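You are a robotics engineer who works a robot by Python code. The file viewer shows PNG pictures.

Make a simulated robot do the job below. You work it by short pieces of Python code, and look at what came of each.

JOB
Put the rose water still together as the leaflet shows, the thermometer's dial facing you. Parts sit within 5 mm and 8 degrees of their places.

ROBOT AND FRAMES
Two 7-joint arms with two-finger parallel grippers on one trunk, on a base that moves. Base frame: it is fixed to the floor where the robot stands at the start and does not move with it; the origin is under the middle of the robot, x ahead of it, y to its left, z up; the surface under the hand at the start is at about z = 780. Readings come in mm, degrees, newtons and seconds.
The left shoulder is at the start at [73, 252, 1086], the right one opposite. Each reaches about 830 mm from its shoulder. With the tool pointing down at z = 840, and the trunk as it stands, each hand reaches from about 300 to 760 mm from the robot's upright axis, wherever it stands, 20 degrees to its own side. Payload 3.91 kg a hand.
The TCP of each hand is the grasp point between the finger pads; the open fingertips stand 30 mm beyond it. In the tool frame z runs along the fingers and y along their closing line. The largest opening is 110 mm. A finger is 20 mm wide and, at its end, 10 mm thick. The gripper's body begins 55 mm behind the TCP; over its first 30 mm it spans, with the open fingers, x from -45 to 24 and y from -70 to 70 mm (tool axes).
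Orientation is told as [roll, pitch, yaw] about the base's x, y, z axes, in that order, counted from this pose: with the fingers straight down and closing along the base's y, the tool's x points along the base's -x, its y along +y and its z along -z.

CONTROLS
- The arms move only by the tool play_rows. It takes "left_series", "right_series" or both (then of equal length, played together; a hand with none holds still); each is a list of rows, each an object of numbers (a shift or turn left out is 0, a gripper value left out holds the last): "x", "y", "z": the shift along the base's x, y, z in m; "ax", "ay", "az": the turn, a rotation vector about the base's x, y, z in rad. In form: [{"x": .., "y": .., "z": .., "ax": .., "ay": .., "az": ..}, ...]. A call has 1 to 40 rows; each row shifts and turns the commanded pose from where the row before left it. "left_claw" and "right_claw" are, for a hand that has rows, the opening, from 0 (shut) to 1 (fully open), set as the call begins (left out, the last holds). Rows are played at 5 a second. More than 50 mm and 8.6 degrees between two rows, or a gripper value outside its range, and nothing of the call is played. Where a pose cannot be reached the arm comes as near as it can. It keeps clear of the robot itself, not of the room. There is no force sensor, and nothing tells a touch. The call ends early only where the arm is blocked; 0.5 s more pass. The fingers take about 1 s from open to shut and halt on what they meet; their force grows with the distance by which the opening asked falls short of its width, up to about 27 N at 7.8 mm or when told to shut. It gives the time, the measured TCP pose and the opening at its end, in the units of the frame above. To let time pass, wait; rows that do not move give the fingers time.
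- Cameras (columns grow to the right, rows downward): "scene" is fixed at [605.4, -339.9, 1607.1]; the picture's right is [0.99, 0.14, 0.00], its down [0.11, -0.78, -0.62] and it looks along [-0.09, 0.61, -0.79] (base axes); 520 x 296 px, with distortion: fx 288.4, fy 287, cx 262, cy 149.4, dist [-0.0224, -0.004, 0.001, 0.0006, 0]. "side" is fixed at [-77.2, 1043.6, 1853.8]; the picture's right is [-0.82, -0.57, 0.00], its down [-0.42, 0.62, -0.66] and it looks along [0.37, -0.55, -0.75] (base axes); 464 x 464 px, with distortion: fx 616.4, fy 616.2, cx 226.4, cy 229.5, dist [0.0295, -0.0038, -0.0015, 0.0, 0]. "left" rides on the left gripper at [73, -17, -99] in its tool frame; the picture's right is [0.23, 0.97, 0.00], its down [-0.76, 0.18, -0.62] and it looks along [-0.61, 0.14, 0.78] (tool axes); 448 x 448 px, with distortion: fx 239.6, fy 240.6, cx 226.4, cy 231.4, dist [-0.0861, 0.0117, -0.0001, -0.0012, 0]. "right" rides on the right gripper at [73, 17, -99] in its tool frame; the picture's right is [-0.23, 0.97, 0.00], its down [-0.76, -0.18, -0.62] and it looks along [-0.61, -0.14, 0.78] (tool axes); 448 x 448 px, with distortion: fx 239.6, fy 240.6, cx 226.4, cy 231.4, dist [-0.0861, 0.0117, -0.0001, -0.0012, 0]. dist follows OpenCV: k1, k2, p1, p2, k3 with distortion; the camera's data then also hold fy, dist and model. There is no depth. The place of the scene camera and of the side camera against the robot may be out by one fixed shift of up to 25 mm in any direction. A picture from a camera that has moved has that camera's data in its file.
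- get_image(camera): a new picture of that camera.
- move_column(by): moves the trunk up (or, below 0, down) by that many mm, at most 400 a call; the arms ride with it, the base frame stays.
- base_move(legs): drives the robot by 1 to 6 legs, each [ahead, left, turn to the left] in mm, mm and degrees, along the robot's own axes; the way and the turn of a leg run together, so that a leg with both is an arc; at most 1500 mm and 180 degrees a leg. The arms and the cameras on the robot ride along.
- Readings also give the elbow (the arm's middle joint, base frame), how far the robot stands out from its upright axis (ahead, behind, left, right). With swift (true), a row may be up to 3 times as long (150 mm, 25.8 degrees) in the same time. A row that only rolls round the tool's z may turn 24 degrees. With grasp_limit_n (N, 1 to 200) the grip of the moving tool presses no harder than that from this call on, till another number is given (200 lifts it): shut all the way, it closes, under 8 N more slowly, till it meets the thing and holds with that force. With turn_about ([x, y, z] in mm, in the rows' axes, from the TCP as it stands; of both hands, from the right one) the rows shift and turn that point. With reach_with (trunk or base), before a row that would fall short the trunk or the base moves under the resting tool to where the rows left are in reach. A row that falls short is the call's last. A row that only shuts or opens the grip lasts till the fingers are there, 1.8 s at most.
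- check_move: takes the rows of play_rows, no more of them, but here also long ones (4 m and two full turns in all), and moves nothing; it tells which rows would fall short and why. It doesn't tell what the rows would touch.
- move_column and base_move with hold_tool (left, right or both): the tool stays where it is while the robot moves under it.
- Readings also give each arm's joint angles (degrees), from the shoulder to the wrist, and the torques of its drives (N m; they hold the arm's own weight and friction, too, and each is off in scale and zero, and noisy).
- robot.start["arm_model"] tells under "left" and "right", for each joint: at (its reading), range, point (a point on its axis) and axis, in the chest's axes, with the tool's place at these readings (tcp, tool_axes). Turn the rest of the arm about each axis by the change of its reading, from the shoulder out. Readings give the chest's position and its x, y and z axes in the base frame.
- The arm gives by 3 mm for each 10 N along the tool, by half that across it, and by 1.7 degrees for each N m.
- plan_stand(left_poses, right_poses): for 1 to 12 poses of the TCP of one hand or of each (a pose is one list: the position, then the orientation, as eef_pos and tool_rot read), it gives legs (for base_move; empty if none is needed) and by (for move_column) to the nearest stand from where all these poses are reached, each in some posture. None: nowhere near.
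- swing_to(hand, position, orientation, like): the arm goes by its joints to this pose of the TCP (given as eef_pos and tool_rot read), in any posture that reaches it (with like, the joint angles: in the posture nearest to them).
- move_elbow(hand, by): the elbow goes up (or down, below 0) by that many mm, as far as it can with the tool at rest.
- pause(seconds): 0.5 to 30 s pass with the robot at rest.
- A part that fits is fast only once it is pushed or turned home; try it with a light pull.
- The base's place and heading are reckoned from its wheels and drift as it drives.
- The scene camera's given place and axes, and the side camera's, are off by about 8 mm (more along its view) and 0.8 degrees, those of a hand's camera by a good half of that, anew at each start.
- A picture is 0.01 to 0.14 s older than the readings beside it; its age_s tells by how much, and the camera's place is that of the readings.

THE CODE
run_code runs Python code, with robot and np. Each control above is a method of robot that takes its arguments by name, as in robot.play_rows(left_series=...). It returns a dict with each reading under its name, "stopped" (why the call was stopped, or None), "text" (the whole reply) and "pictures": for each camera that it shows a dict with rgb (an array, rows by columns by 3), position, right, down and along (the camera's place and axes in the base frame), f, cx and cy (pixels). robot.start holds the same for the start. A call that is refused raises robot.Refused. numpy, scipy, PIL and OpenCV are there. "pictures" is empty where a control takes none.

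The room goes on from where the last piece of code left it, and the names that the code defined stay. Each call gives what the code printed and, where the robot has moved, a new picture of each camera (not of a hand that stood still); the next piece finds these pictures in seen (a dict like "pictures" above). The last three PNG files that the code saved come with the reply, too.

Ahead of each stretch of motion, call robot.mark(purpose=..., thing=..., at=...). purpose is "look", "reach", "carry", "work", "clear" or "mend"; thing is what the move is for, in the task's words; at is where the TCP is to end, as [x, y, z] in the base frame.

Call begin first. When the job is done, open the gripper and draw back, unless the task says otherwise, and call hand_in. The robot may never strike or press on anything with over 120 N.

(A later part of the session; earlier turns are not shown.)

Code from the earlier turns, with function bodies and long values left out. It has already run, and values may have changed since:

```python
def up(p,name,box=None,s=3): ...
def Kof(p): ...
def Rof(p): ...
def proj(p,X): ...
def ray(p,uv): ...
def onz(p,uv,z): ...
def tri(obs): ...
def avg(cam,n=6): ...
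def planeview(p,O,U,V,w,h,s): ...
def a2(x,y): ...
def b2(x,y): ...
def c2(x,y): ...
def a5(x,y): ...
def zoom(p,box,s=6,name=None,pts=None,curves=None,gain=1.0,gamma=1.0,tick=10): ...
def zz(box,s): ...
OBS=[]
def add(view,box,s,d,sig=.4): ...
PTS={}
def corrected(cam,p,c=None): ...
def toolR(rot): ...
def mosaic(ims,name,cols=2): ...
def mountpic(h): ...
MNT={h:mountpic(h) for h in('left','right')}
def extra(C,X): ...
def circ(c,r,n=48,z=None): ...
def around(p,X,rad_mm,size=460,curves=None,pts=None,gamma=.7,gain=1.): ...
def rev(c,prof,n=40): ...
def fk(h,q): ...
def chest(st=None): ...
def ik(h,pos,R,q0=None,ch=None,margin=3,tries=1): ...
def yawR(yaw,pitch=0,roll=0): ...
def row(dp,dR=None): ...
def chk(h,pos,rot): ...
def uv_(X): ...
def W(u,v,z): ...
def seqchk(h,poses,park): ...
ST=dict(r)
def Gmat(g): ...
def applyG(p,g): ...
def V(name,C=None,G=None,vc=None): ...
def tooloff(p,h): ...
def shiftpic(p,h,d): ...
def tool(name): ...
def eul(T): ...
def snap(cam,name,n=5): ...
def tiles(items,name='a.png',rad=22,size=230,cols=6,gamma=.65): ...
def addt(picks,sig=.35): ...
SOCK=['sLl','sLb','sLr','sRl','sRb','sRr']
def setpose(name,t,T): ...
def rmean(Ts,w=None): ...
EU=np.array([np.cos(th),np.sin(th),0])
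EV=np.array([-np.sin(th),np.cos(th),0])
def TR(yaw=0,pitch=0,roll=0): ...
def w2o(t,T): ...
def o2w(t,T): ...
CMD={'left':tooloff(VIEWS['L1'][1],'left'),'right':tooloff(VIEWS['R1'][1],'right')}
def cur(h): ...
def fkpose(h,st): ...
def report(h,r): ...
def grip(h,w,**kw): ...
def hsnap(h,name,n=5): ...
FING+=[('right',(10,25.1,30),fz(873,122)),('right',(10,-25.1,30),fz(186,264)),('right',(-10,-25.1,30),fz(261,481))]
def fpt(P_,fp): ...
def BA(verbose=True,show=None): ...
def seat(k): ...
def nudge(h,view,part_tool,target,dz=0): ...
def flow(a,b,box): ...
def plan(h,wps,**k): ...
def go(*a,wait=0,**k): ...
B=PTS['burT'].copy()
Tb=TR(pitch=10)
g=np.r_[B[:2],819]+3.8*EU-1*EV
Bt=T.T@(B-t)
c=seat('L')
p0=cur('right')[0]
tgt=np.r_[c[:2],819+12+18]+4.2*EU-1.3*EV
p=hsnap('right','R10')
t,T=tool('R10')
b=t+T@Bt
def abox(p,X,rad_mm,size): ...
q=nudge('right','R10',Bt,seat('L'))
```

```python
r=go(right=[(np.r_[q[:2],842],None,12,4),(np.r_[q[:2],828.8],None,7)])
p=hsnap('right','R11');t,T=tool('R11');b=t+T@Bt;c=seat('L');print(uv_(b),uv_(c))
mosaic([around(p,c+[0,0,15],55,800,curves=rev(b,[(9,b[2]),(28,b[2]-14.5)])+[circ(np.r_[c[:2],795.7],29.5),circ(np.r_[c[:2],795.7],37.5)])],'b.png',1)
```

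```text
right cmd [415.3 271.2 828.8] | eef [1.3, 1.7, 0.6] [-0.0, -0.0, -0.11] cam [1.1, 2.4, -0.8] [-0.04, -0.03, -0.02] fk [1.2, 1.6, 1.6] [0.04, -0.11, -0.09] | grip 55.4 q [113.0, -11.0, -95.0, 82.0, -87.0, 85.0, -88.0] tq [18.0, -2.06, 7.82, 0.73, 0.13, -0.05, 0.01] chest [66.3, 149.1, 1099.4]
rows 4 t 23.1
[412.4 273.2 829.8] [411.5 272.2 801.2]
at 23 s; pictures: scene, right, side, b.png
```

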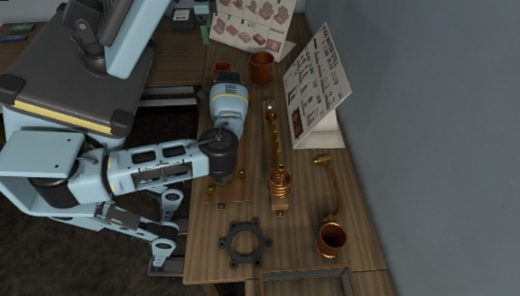

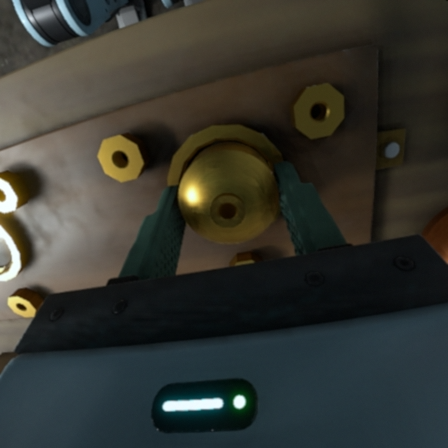

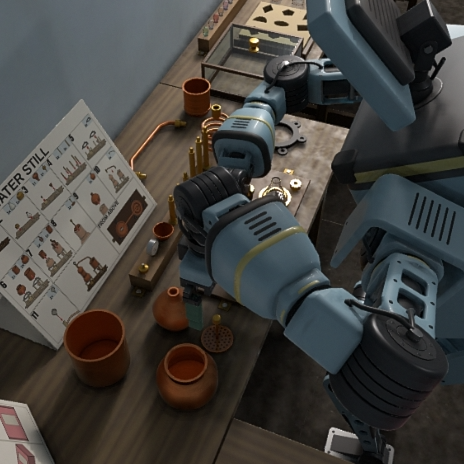

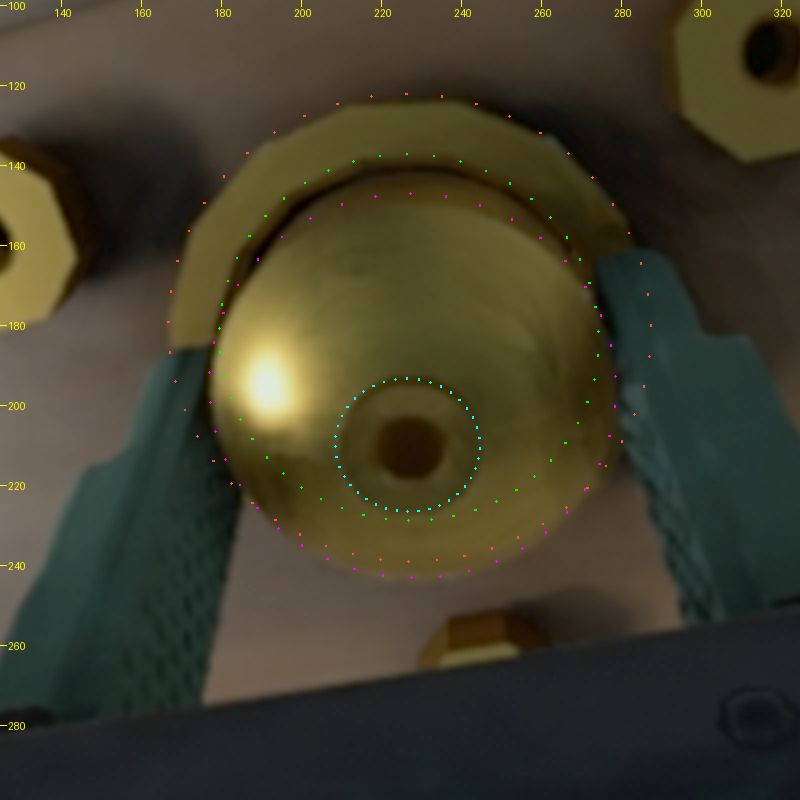

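```python
p0=cur('right')[0];park=W(420,-230,980)
robot.mark(purpose='clear',thing='burner',at=park.round().tolist())
r=go(right=[(np.r_[p0[:2],935]+10*EU,None,40,50),(W(440,0,960),TR(pitch=5),48,80),(park,TR(pitch=5),48)],rc=70,wait=2)
for k in['wickT','funT','l1','l2','l3']: print(k,uv_(PTS[k]))
tgt=np.r_[PTS['wickT'][:2],960];to,To=w2o(tgt,TR())
q0=np.array(ST['left_joint angles'])
for like in([110,30,-80,95,90,-90,60],[100,45,-60,95,80,-95,40]):
    e,q1=ik('left',to,To,q0=like);print(e,q1)
    c,C=chest()
    for s in np.linspace(0,1,6):
        a,Bm,pts,_=fk('left',q0+(q1-q0)*s);print('  ',uv_(c+C@a),eul(C@Bm),uv_(c+C@pts[3]))
snap('scene','sc2');snap('side','sd2')
PTS['burner']=np.r_[seat('L')[:2],832]
mosaic([around(V(v),PTS[k]-[0,0,20],60,460,curves=[circ(PTS[k],9 if k=='burner' else 10.4)]) for v in('sc2','sd2') for k in('burner','flask')],'a.png',2)
```

```text
right cmd [ 420. -230.  980.] | eef [0.6, 2.7, 0.4] [-0.0, 0.1, -0.19] cam [-0.2, 2.1, -0.3] [-0.02, 0.02, -0.16] fk [-0.1, 1.8, 1.2] [0.01, 0.07, -0.22] | grip 70.7 q [121.0, 75.0, -75.0, 125.0, -77.0, 106.0, -129.0] tq [11.6, -0.82, 6.71, -1.01, 0.0, 0.12, 0.0] chest [66.2, 149.0, 1099.8]
rows 18 t 27.3
wickT [591.7 380.5 836.9]
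funT [590.8 284.  840.8]
l1 [592.1 235.  897.2]
l2 [592.3 197.5 897.2]
l3 [591.5 159.8 897.2]
4.257942330363555e-05 [ 119.3   44.7  -78.    94.4   90.  -101.2   50.1]
   [ 371.5  530.5 1068.3] [ 0.  -0.1 12.6] [ 100.6  678.6 1244.3]
   [ 399.   562.7 1034.2] [-10.6  -1.7  21.5] [ 107.1  709.2 1160.9]
   [442.2 555.2 990.3] [-17.6   0.6  24.3] [ 152.9  714.8 1090.2]
   [495.6 510.8 957.4] [-18.8   3.1  21.9] [ 225.8  695.7 1050.6]
   [547.2 446.6 946.6] [-12.9   3.4  17.3] [ 306.2  654.4 1051.3]
   [590.9 384.3 960. ] [-0. -0. 13.] [ 373.3  595.1 1090.6]
0.0016303379639952805 [ 109.8   42.3  -64.1   94.4   83.1 -109.    49.6]
   [ 371.5  530.5 1068.3] [ 0.  -0.1 12.6] [ 100.6  678.6 1244.3]
   [ 399.8  565.2 1036.7] [-8.8 -2.1 20.6] [ 110.4  709.4 1160.1]
   [442.  563.3 993.8] [-14.7  -0.3  23.7] [ 155.8  714.5 1086.4]
   [494.9 524.2 959.6] [-15.8   2.1  22. ] [ 226.8  693.8 1039.5]
   [547.6 459.  947.3] [-10.9   2.7  17.8] [ 307.   649.6 1028.5]
   [590.9 384.3 960. ] [-0.  0. 13.] [ 378.1  586.  1053.4]
at 27 s; pictures: scene, right, side, a.png
```

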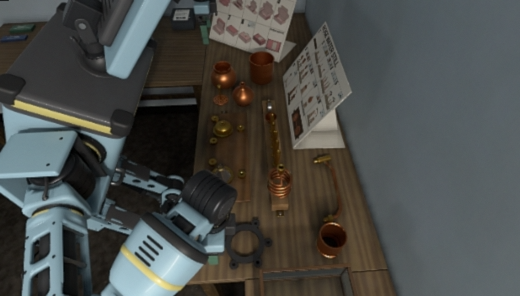

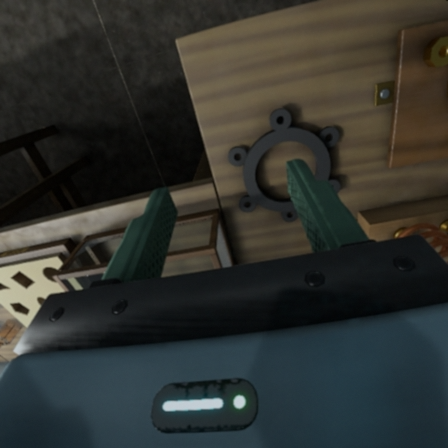

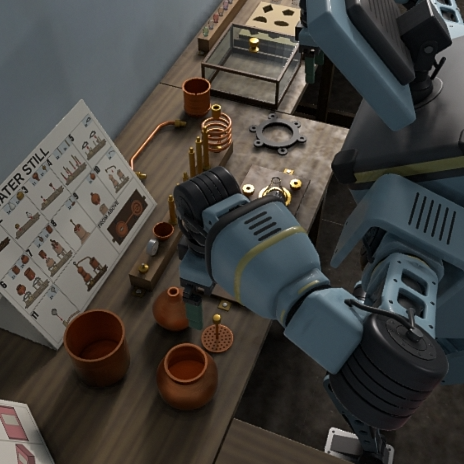

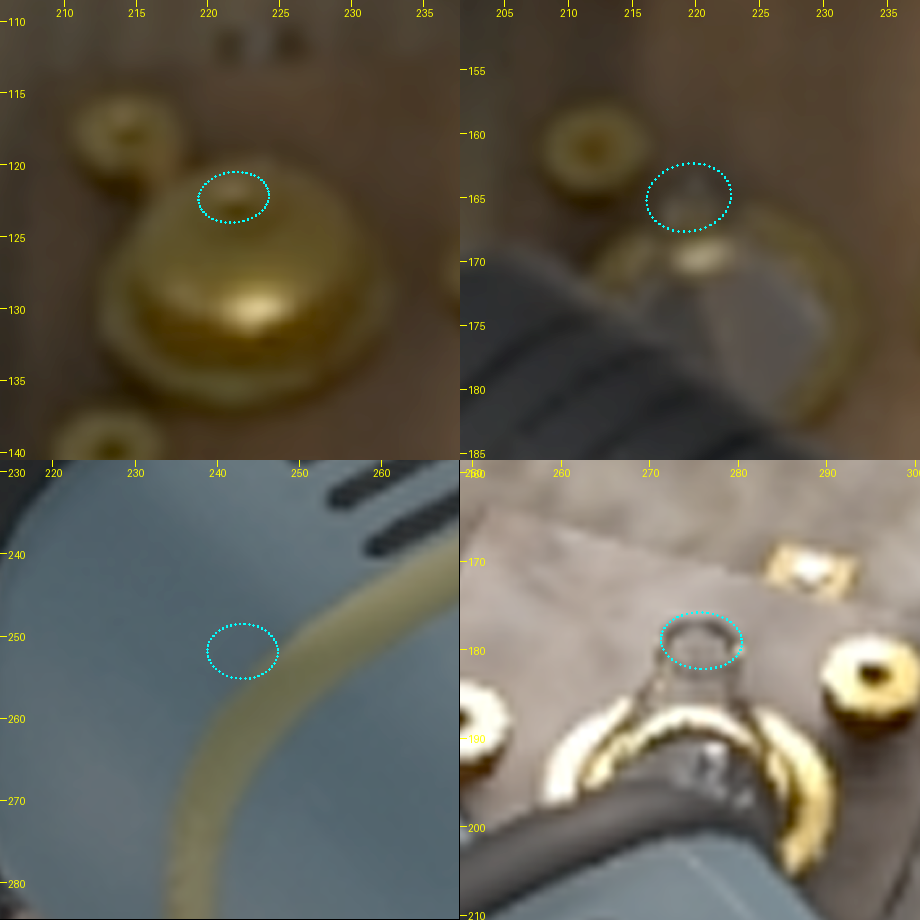

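```python
def swing(h,pos,T,like):
    global ST
    to,To=w2o(pos,T);e,q1=ik(h,to,To,q0=like)
    r=robot.swing_to(hand=h,position=to.tolist(),orientation=eul(To).tolist(),like=q1.tolist());ST=dict(r)
    if r['stopped']: print('STOPPED',r['stopped'],r['text'])
    CMD[h]=(to,To);report(h,r);print('t',r['time_s']);return r
robot.mark(purpose='reach',thing='wick cap',at=np.r_[PTS['wickT'][:2],850].round().tolist())
r=swing('left',W(570,380,990),TR(),[119,45,-78,94,90,-101,50])
p=hsnap('left','L2');snap('side','sd3',8)
zoom(p,(60,60,400,290),4,'a.png',gamma=.7,tick=20)
```

```text
left cmd [570. 380. 990.] | eef [0.7, 0.2, 0.1] [-0.1, 0.1, -0.09] cam [0.2, -0.1, -0.8] [0.11, 0.1, -0.03] fk [1.5, -0.4, -0.5] [0.06, 0.18, -0.09] | grip 109.9 q [130.0, 47.0, -86.0, 98.0, 98.0, -100.0, 53.0] tq [13.92, 0.34, 8.4, -1.66, 0.09, -0.01, 0.01] chest [67.6, 149.7, 1096.0]
t 31.1
at 31 s; pictures: scene, left, side, a.png
```

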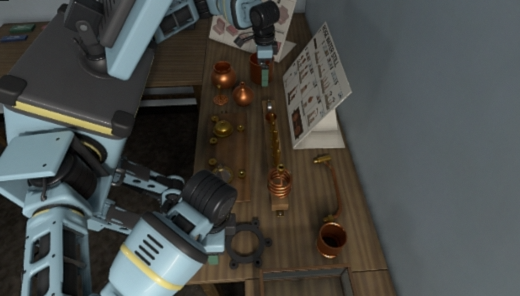

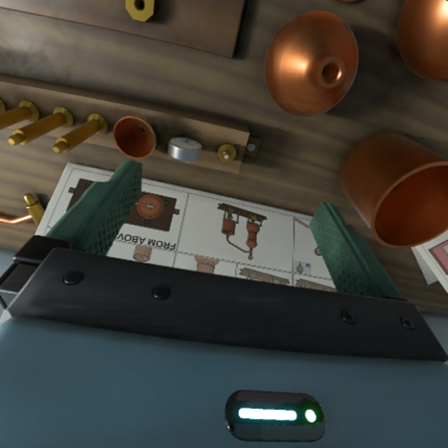

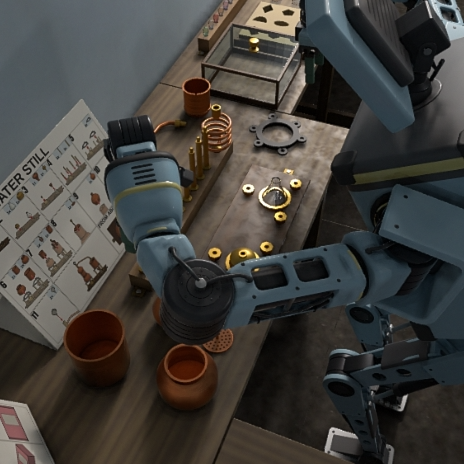

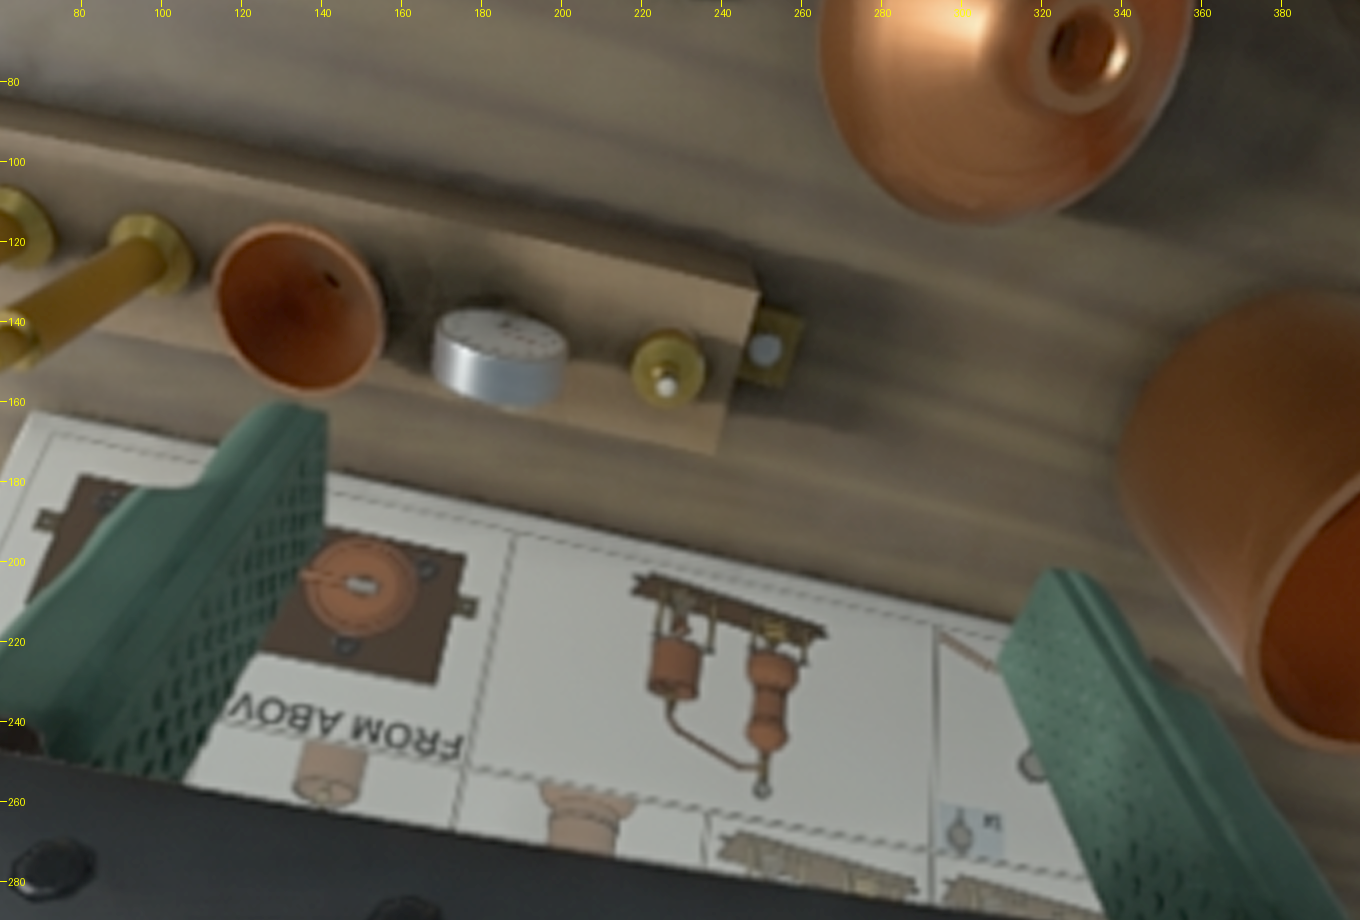

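```python
tiles([('L2',['wickT','funT','rkL','kFL','kBL','headT','sLb','l1','l2','bBL','lfBR','l3'])],size=230,cols=6,rad=26)
w=PTS['wickT'];f=PTS['funT'];zk=PTS['kFL'][2];print(zk)
mosaic([around(V(v),w-[0,0,10],24,460,curves=rev(w,[(2,w[2]),(10,zk),(10,zk+8)])) for v in('L2','L0','sd0')]+[around(V(v),f-[0,0,10],36,460,curves=rev(f,[(21.5,f[2]),(8,zk)])) for v in('L2','L0','sd0')],'b.png',3)
```

```text
815.7299660253899
at 31 s; pictures: a.png, b.png
```

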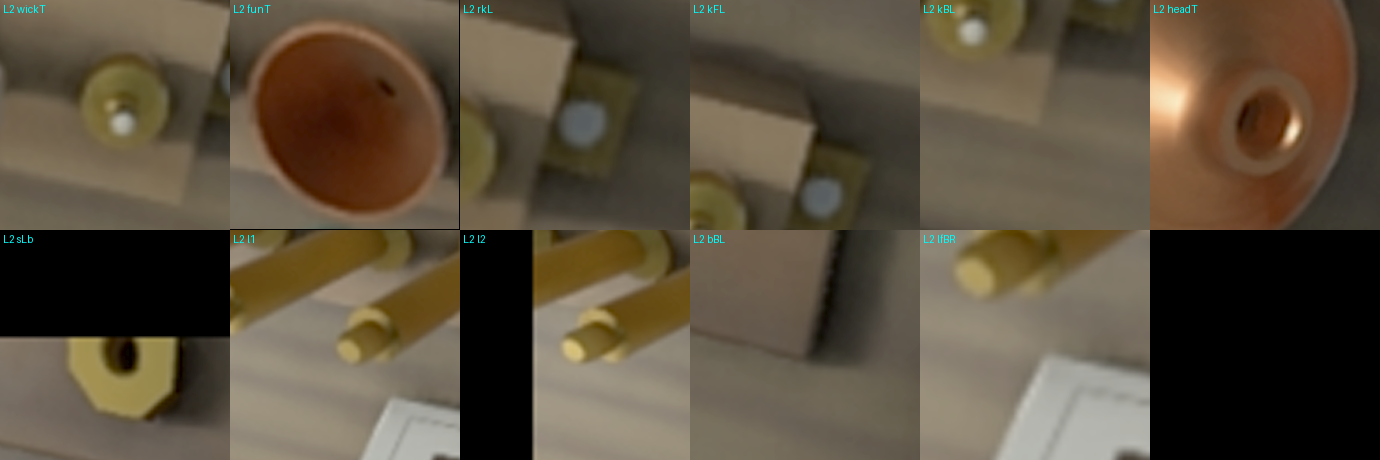

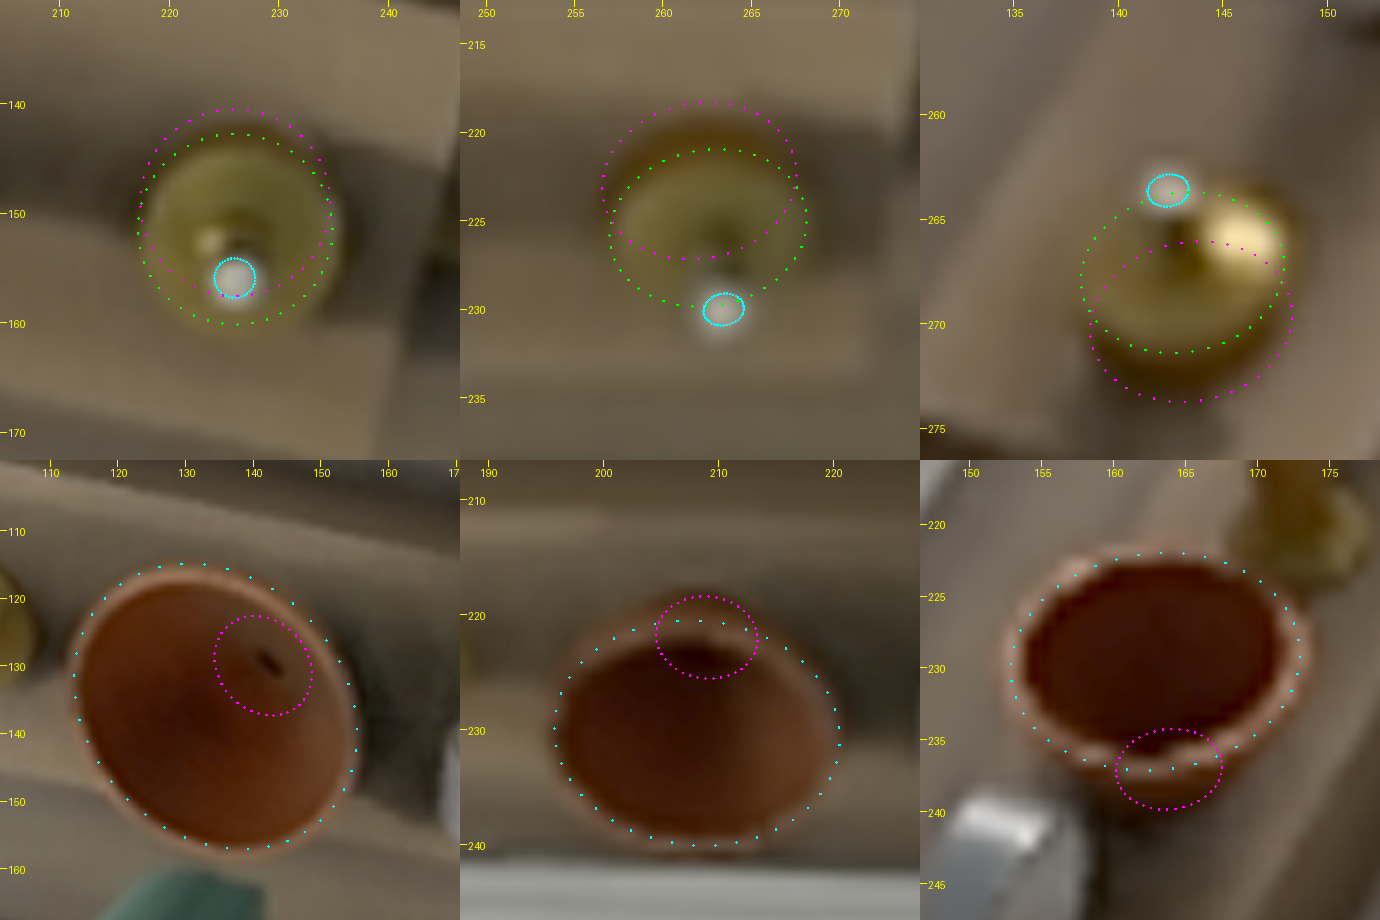

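```python
addt([(122,124),(348,120,.4),(583,123,.4),(815,126,.6),(1035,124,.7),(1267,122),(349,349),(574,348),(808,361,.7),(121,353,.6)],sig=.3)
OBS[:]=[o for o in OBS if not(o[1] in('l1','l2','l3') and o[0] in('L0','R0'))]
BA(show=['wickT','funT','l1','l2','kFL','headT','sLb'])
m=corrected('left',MNT['left'])
for uv in[(141.3,163),(127,160.5),(109,180.5),(95,181.5),(78,201),(45,236)]:
    d=ray(m,uv)[0];print(uv,m['position']+d*(10-m['position'][0])/d[0])
for yaw in(-90,-60,0,60,90):
    print(yaw,[ik('left',*w2o(W(*P_),TR(yaw)))[1][6].round() for P_ in[(592,380,850),(411,272,870),(411,63,900),(378,329,900),(592,160,910)]])
```

```text
left [-3.52  0.43  0.01  0.2  -0.11  0.01] [0.37 0.56 0.95 0.14 0.11 0.08]
right [-1.3   3.6   2.11 -0.38  0.16  0.02] [0.26 0.5  0.99 0.11 0.08 0.07]
{1: [0.03, -3.04, -0.25]} finger [-0.18, 0.7, 0.09] res 0.445
rms 0.212 [('R1', 'bBL', [-0.6, 1.3]), ('L1', 'bFL', [-1.0, -0.2]), ('L2', 'bBL', [0.4, -1.1])]
{'R4': [0.26, -0.0, -0.1, 0.0, -0.01, 0.02], 'R10': [-0.31, -0.17, -0.35, -0.01, 0.02, 0.02], 'R8': [-0.0, -0.17, 0.0, 0.0, 0.0, 0.0], 'L2': [-0.41, -0.15, 0.05, -0.02, 0.04, 0.01]}
wickT [591.1 380.7 837.2] [1.1 0.8 1.7]; funT [589.7 284.  841.4] [1.2 0.8 1.7]; l1 [590.9 236.3 899.5] [3.9 3.5 6.2]; l2 [590.8 198.7 899.5] [4.2 4.6 6.2]; kFL [566.3 401.2 815.7] [1.1 0.9 1.3]; headT [490.7 442.3 873. ] [1.  0.8 1.2]; sLb [477.3 272.3 801.1] [0.9 0.7 1.1]; 
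(141.3, 163) [ 10.  -55.5  29. ]
(127, 160.5) [ 10.  -63.4  28.6]
(109, 180.5) [ 10.  -63.8   3.7]
(95, 181.5) [ 10.  -69.1   0.4]
(78, 201) [ 10.  -68.7 -16.8]
(45, 236) [ 10.  -69.2 -39.6]
-90 [np.float64(-40.0), np.float64(1.0), np.float64(13.0), np.float64(-4.0), np.float64(-22.0)]
-60 [np.float64(-10.0), np.float64(31.0), np.float64(43.0), np.float64(26.0), np.float64(8.0)]
0 [np.float64(50.0), np.float64(91.0), np.float64(103.0), np.float64(86.0), np.float64(68.0)]
60 [np.float64(110.0), np.float64(151.0), np.float64(161.0), np.float64(145.0), np.float64(127.0)]
90 [np.float64(140.0), np.float64(169.0), np.float64(169.0), np.float64(169.0), np.float64(155.0)]
at 31 s; pictures: none, as the robot has not moved
```

```python
w=PTS['wickT'].copy();TL=TR(-90)
r=go(left=[(np.r_[w[:2],905],TL,45,15),(np.r_[w[:2],875],None,25)],lc=38)
p=hsnap('left','L3')
tiles([('L3',['wickT','funT','rkL','kFL','kBL','l1','l2','l3','sLb','bBL','coilT','headT'])],size=230,cols=6,rad=26)
zoom(p,(60,0,448,280),3.5,'b.png',gamma=.7,tick=20)
```

```text
left cmd [591.1 380.7 875. ] | eef [1.8, -0.4, -1.3] [0.1, 0.2, 0.05] cam [-0.4, -0.8, -0.4] [0.03, 0.24, 0.11] fk [0.6, -0.0, -1.0] [0.1, 0.18, 0.08] | grip 37.7 q [117.0, 46.0, -89.0, 95.0, 88.0, -89.0, -40.0] tq [13.59, 0.84, 8.21, 0.21, 0.0, -0.06, 0.05] chest [66.7, 149.1, 1096.7]
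rows 16 t 34.9
at 35 s; pictures: scene, left, side, a.png, b.png
```

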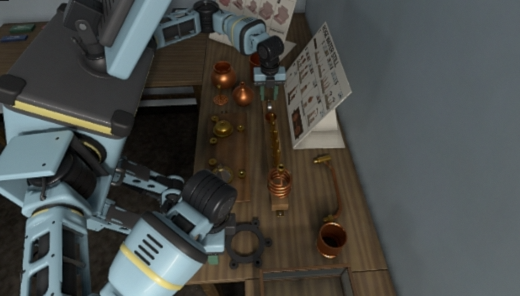

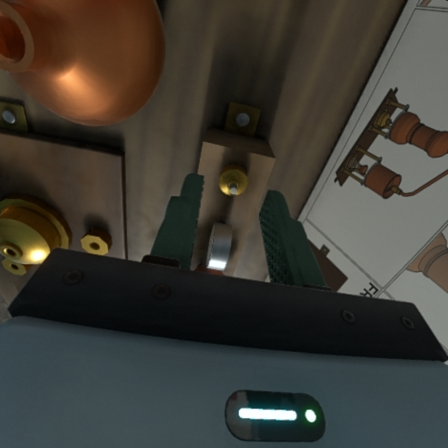

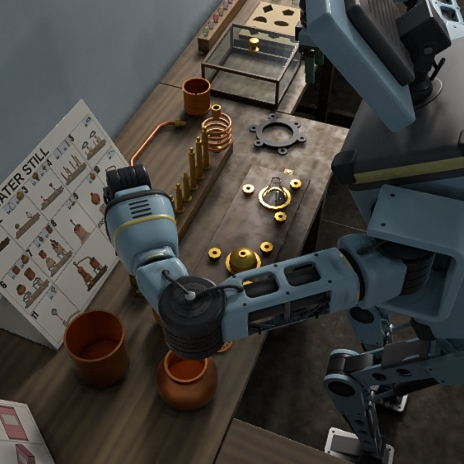

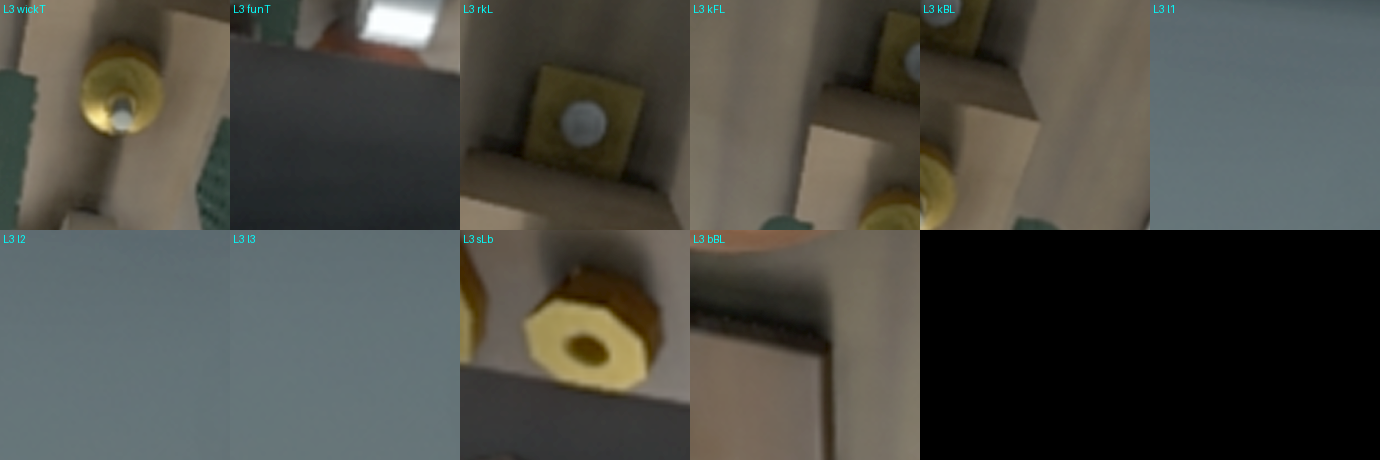

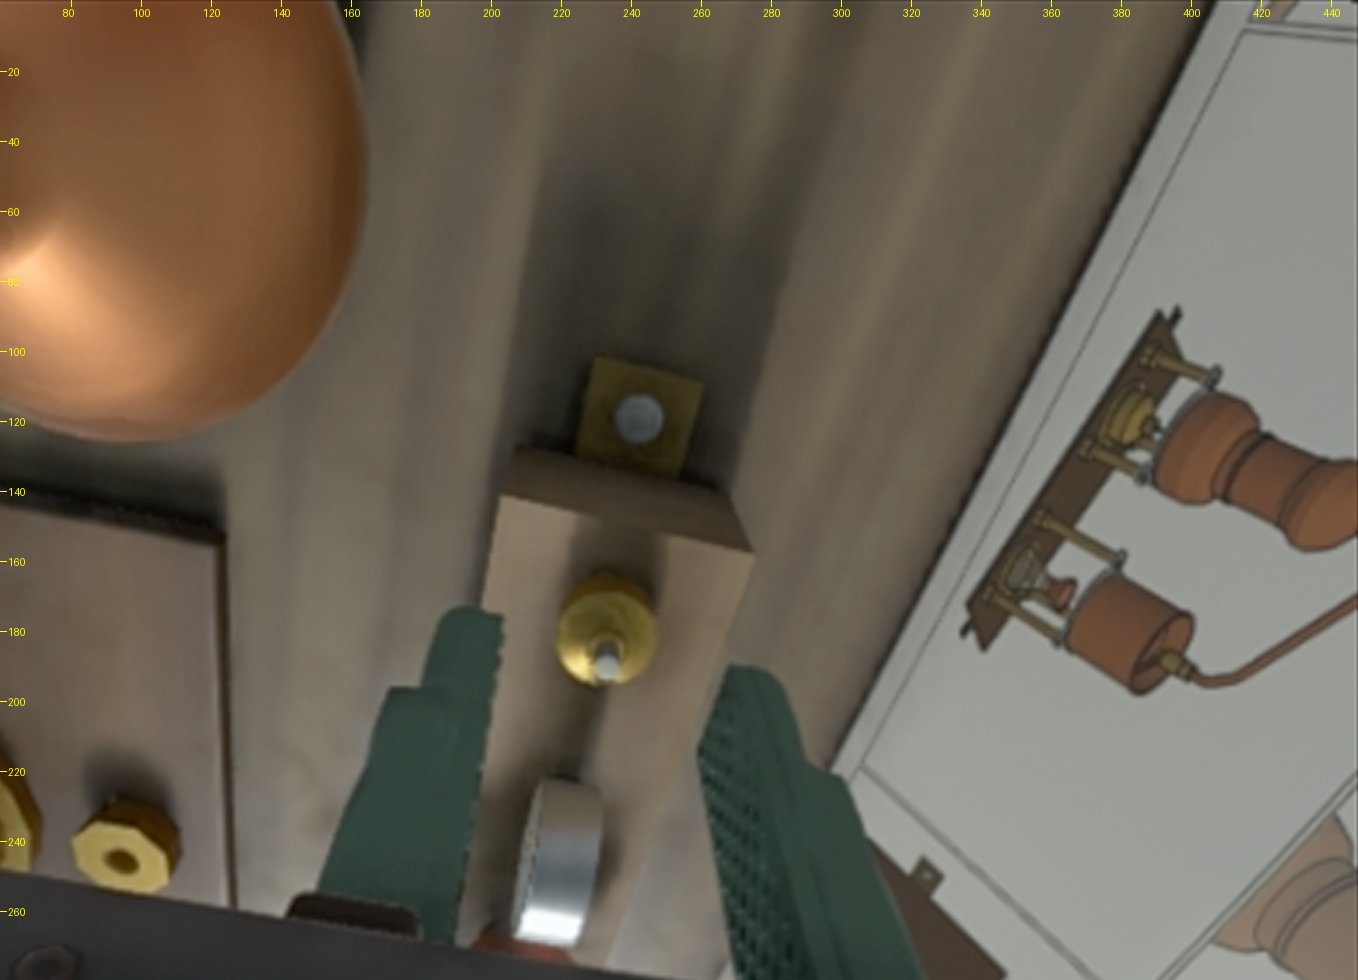

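```python
addt([(122,121),(584,123,.4),(809,124,.5),(1040,121,.5),(586,349),(821,353,.6)],sig=.3)
fz=zz((60,0),3.5)
FING+=[('left',(10,-18.9,30),fz(504,615)),('left',(10,18.9,30),fz(728,663)),('left',(-10,18.9,30),fz(697,749))]
BA(show=['wickT','funT','kFL','sLb'])
w=PTS['wickT'].copy();t,T=tool('L3');print('wick in tool',T.T@(w-t),uv_(t),uv_(cur('left')[0]))
```

```text
left [-3.43  0.36 -0.4   0.1  -0.18  0.03] [0.32 0.52 0.81 0.12 0.1  0.08]
right [-1.26  3.59  1.81 -0.42  0.13  0.06] [0.26 0.49 0.79 0.11 0.08 0.07]
{1: [0.09, -3.05, -0.24]} finger [-0.26, 0.82, 0.07] res 0.49
rms 0.224 [('R1', 'bBL', [-0.8, 1.7]), ('L1', 'bFL', [-0.9, -0.2])]
{'R10': [-0.03, -0.22, -0.32, -0.0, 0.02, 0.02], 'R8': [-0.02, -0.22, -0.0, 0.0, -0.0, 0.0], 'L2': [-0.21, -0.24, 0.09, -0.03, 0.03, 0.02], 'L3': [-0.59, 0.23, 0.09, 0.01, 0.02, -0.01]}
wickT [591.6 380.5 837.2] [0.9 0.7 1. ]; funT [590.  283.7 841.9] [1.1 0.8 1.6]; kFL [566.3 400.8 816.6] [0.9 0.7 1.1]; sLb [477.6 272.1 801.5] [0.8 0.7 0.9]; 
wick in tool [-0.   0.5 37. ] [591.3 380.5 874.2] [591.1 380.7 875. ]
at 35 s; pictures: none, as the robot has not moved
```

```python
q=nudge('left','L3',[0,0,37],w)
r=go(left=[(np.r_[q[:2],848.6],None,15)])
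r=grip('left',0,grasp_limit_n=20)
p=hsnap('left','L4');t,T=tool('L4');print('wick in tool',T.T@(w-t))
mosaic([around(p,w-[0,0,10],30,700,curves=rev(w,[(2,w[2]),(10,816.6),(10,824.6)]))],'b.png',1)
```

```text
correction [ 0.5 -0.   0. ]
left cmd [591.6 380.7 848.6] | eef [0.1, 2.3, 1.4] [0.1, 0.2, 0.15] cam [-0.1, 1.8, -1.2] [0.25, 0.15, 0.01] fk [1.1, 1.5, -0.8] [0.11, 0.15, 0.16] | grip 37.9 q [115.0, 45.0, -90.0, 94.0, 86.0, -86.0, -40.0] tq [14.03, 1.48, 7.6, 0.58, 0.06, 0.22, 0.01] chest [66.6, 149.1, 1096.7]
rows 3 t 35.9
left cmd [591.6 380.7 848.6] | eef [0.1, 2.2, 1.4] [0.1, 0.2, 0.15] cam [-0.2, 1.7, -1.3] [0.26, 0.13, 0.01] fk [0.9, 1.0, -0.8] [0.1, 0.16, 0.16] | grip 18.9 q [115.0, 45.0, -90.0, 94.0, 86.0, -86.0, -40.0] tq [13.94, 1.46, 7.95, -0.42, 0.01, 0.05, -0.03] chest [66.8, 149.1, 1096.7]
rows 1 t 37.4
wick in tool [-2.2  0.1 11.4]
at 37 s; pictures: scene, left, side, b.png
```

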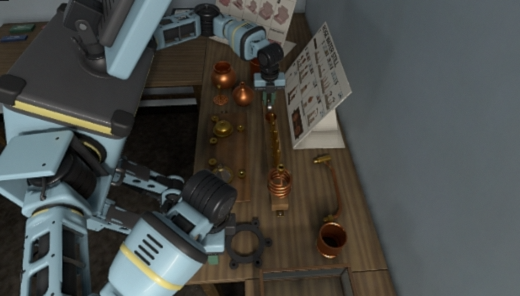

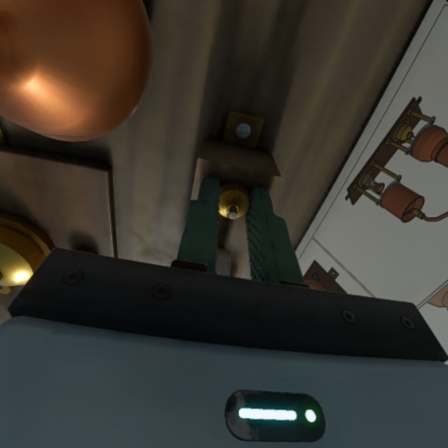

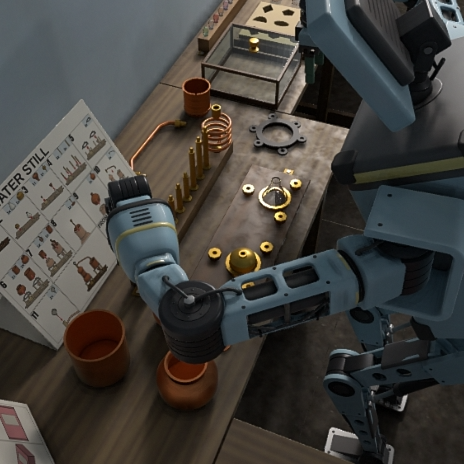

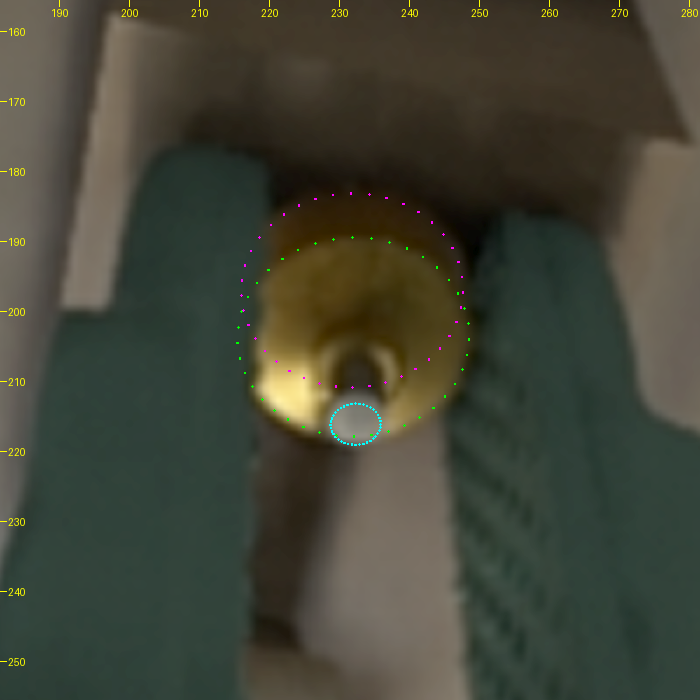

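```python
Wt=T.T@(w-t);Wt[1]=0.1
OFF={'left':W(.5,.8,-.5),'right':W(0,1.5,.2)}
def hold_at(h,part_tool,target,T): return np.array(target)-T@np.array(part_tool,float)-OFF[h]
Bn=PTS['burner']=np.r_[seat('L')[:2],832.3]
robot.mark(purpose='carry',thing='wick cap',at=np.r_[Bn[:2],864].round().tolist())
p0=cur('left')[0];tg=hold_at('left',Wt,Bn+[0,0,20.6+26],TL)
r=go(left=[(p0+[0,0,72],None,25,35),(np.r_[tg[:2],921],None,45,22),(tg,None,15)])
p=hsnap('left','L5');t,T=tool('L5');ww=t+T@Wt
snap('scene','sc3',10)
tiles([('L5',['burner','sLl','sLr','sLb','scL','bFL','bBL','sRl'])],size=230,cols=6,rad=22)
mosaic([around(p,ww-[0,0,25],32,690,curves=rev(ww,[(2,ww[2]),(10,ww[2]-20.6),(10,ww[2]-12.6)])+[circ(Bn,4.5)]),around(V('sc3'),ww-[0,0,25],50,690,pts=[ww-[0,0,20.6],ww-[0,0,40.6],Bn])],'b.png')
```

```text
left cmd [411.1 273.5 890.8] | eef [-0.4, 0.7, -0.6] [0.1, 0.2, 0.15] cam [-2.0, 1.4, -2.3] [0.16, 0.18, 0.07] fk [-1.3, 1.2, 0.0] [0.13, 0.16, 0.21] | grip 18.9 q [118.0, 42.0, -89.0, 132.0, 88.0, -91.0, 1.0] tq [11.01, 0.46, 6.99, -0.98, -0.05, 0.03, -0.04] chest [65.7, 149.7, 1099.3]
rows 12 t 40.3
at 40 s; pictures: scene, left, side, a.png, b.png
```

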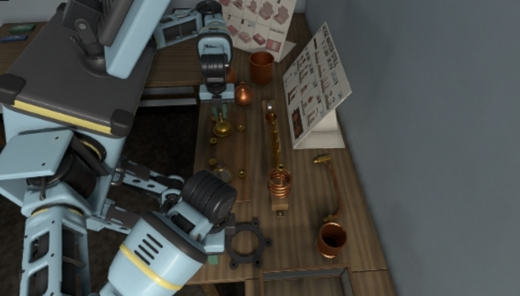

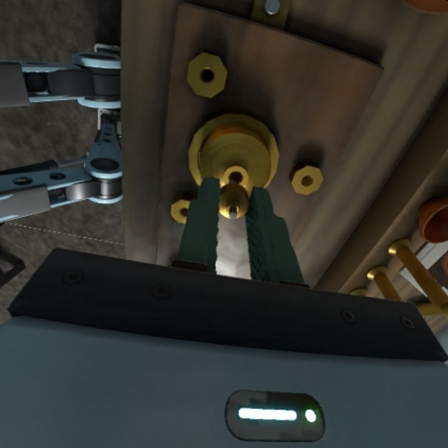

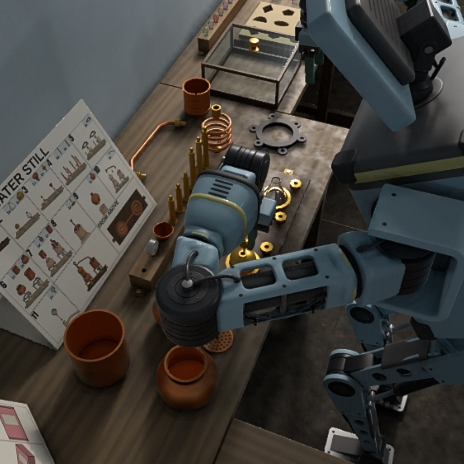

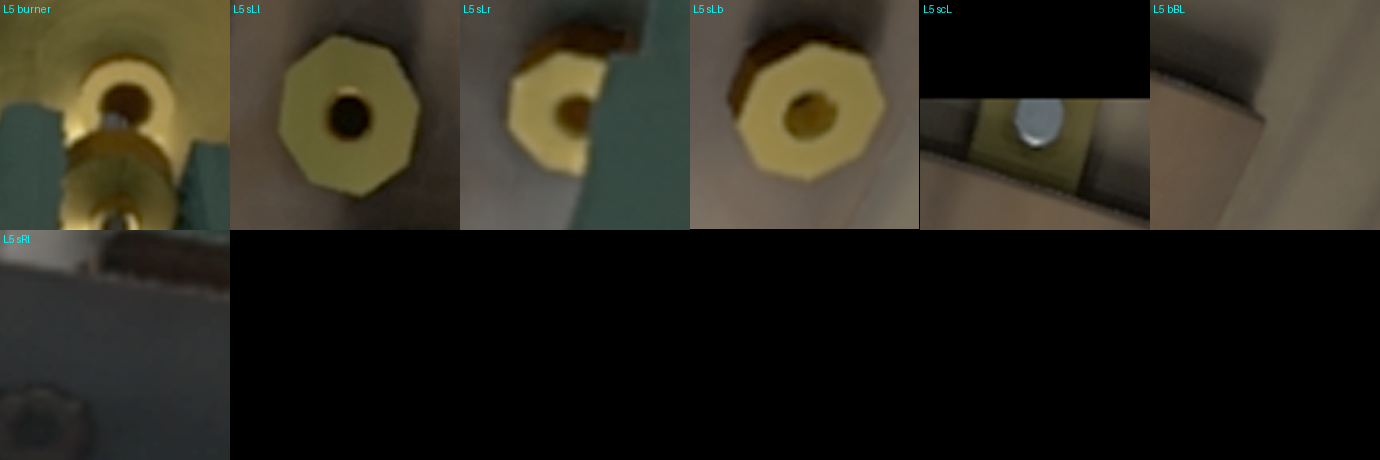

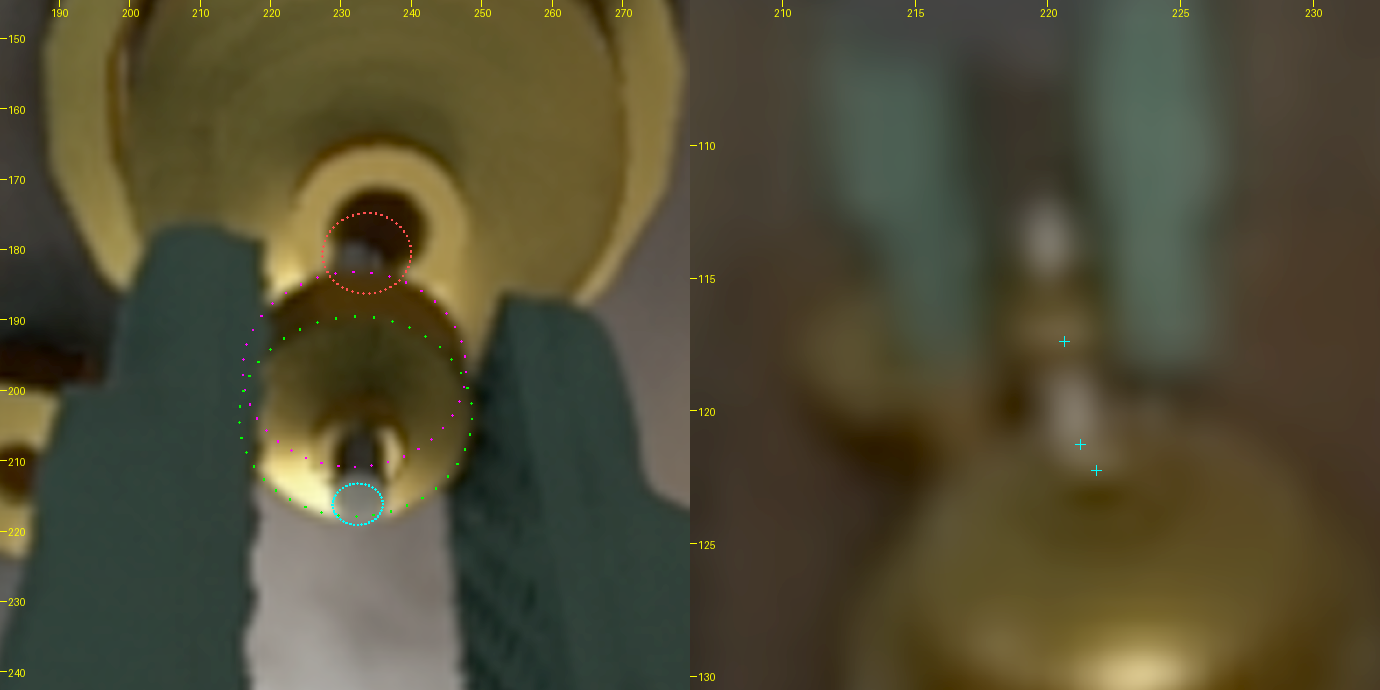

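```python
addt([(348,116),(577,114,.6),(811,113),(1038,119,.6),(1264,121,.6)],sig=.3)
uvb=abox(V('L5'),ww-[0,0,25],32,690)(379,231)
BA(show=['sLl','sLb','sLr','burT','kFL'])
print(uv_(seat('L')),[uv_(onz(V('L5'),uvb,z)) for z in(830,832.3,834)])
t,T=tool('L5');print(uv_(t),uv_(t+T@Wt))
print(uv_(tool('R11')[0]+tool('R11')[1]@Bt))
```

```text
left [-3.56  0.42 -0.33  0.12 -0.13  0.03] [0.3  0.51 0.78 0.11 0.1  0.07]
right [-1.25  3.57  1.95 -0.41  0.14  0.05] [0.26 0.49 0.78 0.11 0.08 0.06]
{1: [0.07, -3.02, -0.23]} finger [-0.28, 0.8, 0.06] res 0.495
rms 0.231 [('R1', 'bBL', [-1.1, 1.7])]
{'R8': [-0.05, -0.23, -0.01, 0.0, -0.0, 0.0], 'L2': [-0.14, -0.23, -0.01, -0.03, 0.02, 0.01], 'L3': [-0.57, 0.35, -0.05, 0.01, 0.02, -0.02], 'L5': [0.04, -0.27, 0.54, 0.01, -0.0, 0.03]}
sLl [378.8 329.4 801.2] [0.7 0.6 0.9]; sLb [477.7 272.3 801.2] [0.7 0.6 0.9]; sLr [378.7 215.3 801.2] [0.7 0.6 0.9]; burT [ 357.  -112.3  819.8] [0.8 0.7 1. ]; kFL [566.3 400.9 816.3] [0.9 0.7 1.1]; 
[411.7 272.3 801.2] [array([412.6, 273.3, 830. ]), array([412.3, 274.4, 832.3]), array([412.1, 275.2, 834. ])]
[409.8 274.3 889.9] [409.9 272.2 878.5]
[412.1 273.2 829.8]
at 40 s; pictures: none, as the robot has not moved
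```

```python
Bn=PTS['burner']=W(412.3,273.9,831.8)
q=nudge('left','L5',Wt,Bn);dz=(Bn[2]+20.6)-(t+T@Wt)[2];print(dz)
r=go(left=[(q+[0,0,-2],None,6,2),(q+[0,0,dz-1.5],None,7)])
p=hsnap('left','L6');t,T=tool('L6');ww=t+T@Wt;print(uv_(ww),flow('L5','L6',(226,204,240,222)))
mosaic([around(p,ww-[0,0,25],40,690,curves=rev(ww,[(2,ww[2]),(10,ww[2]-20.6),(10,ww[2]-12.6)])+[circ(Bn-[0,0,14.5],28)])],'b.png',1)
```

```text
correction [2.4 1.7 0. ]
-26.09042477808771
left cmd [413.5 275.3 863.2] | eef [-1.6, 0.1, 2.3] [-0.1, 0.2, 0.05] cam [-1.3, 0.9, 1.8] [-0.21, 0.09, 0.02] fk [-0.3, -0.1, 2.2] [-0.07, 0.08, 0.2] | grip 18.9 q [115.0, 42.0, -91.0, 132.0, 84.0, -89.0, -0.0] tq [9.67, 2.48, 5.49, -0.36, -0.07, -0.53, -0.08] chest [65.6, 149.3, 1099.4]
rows 5 t 41.7
[412.1 273.6 853.9] [0.19, 0.01, 0.98]
at 42 s; pictures: scene, left, side, b.png
```

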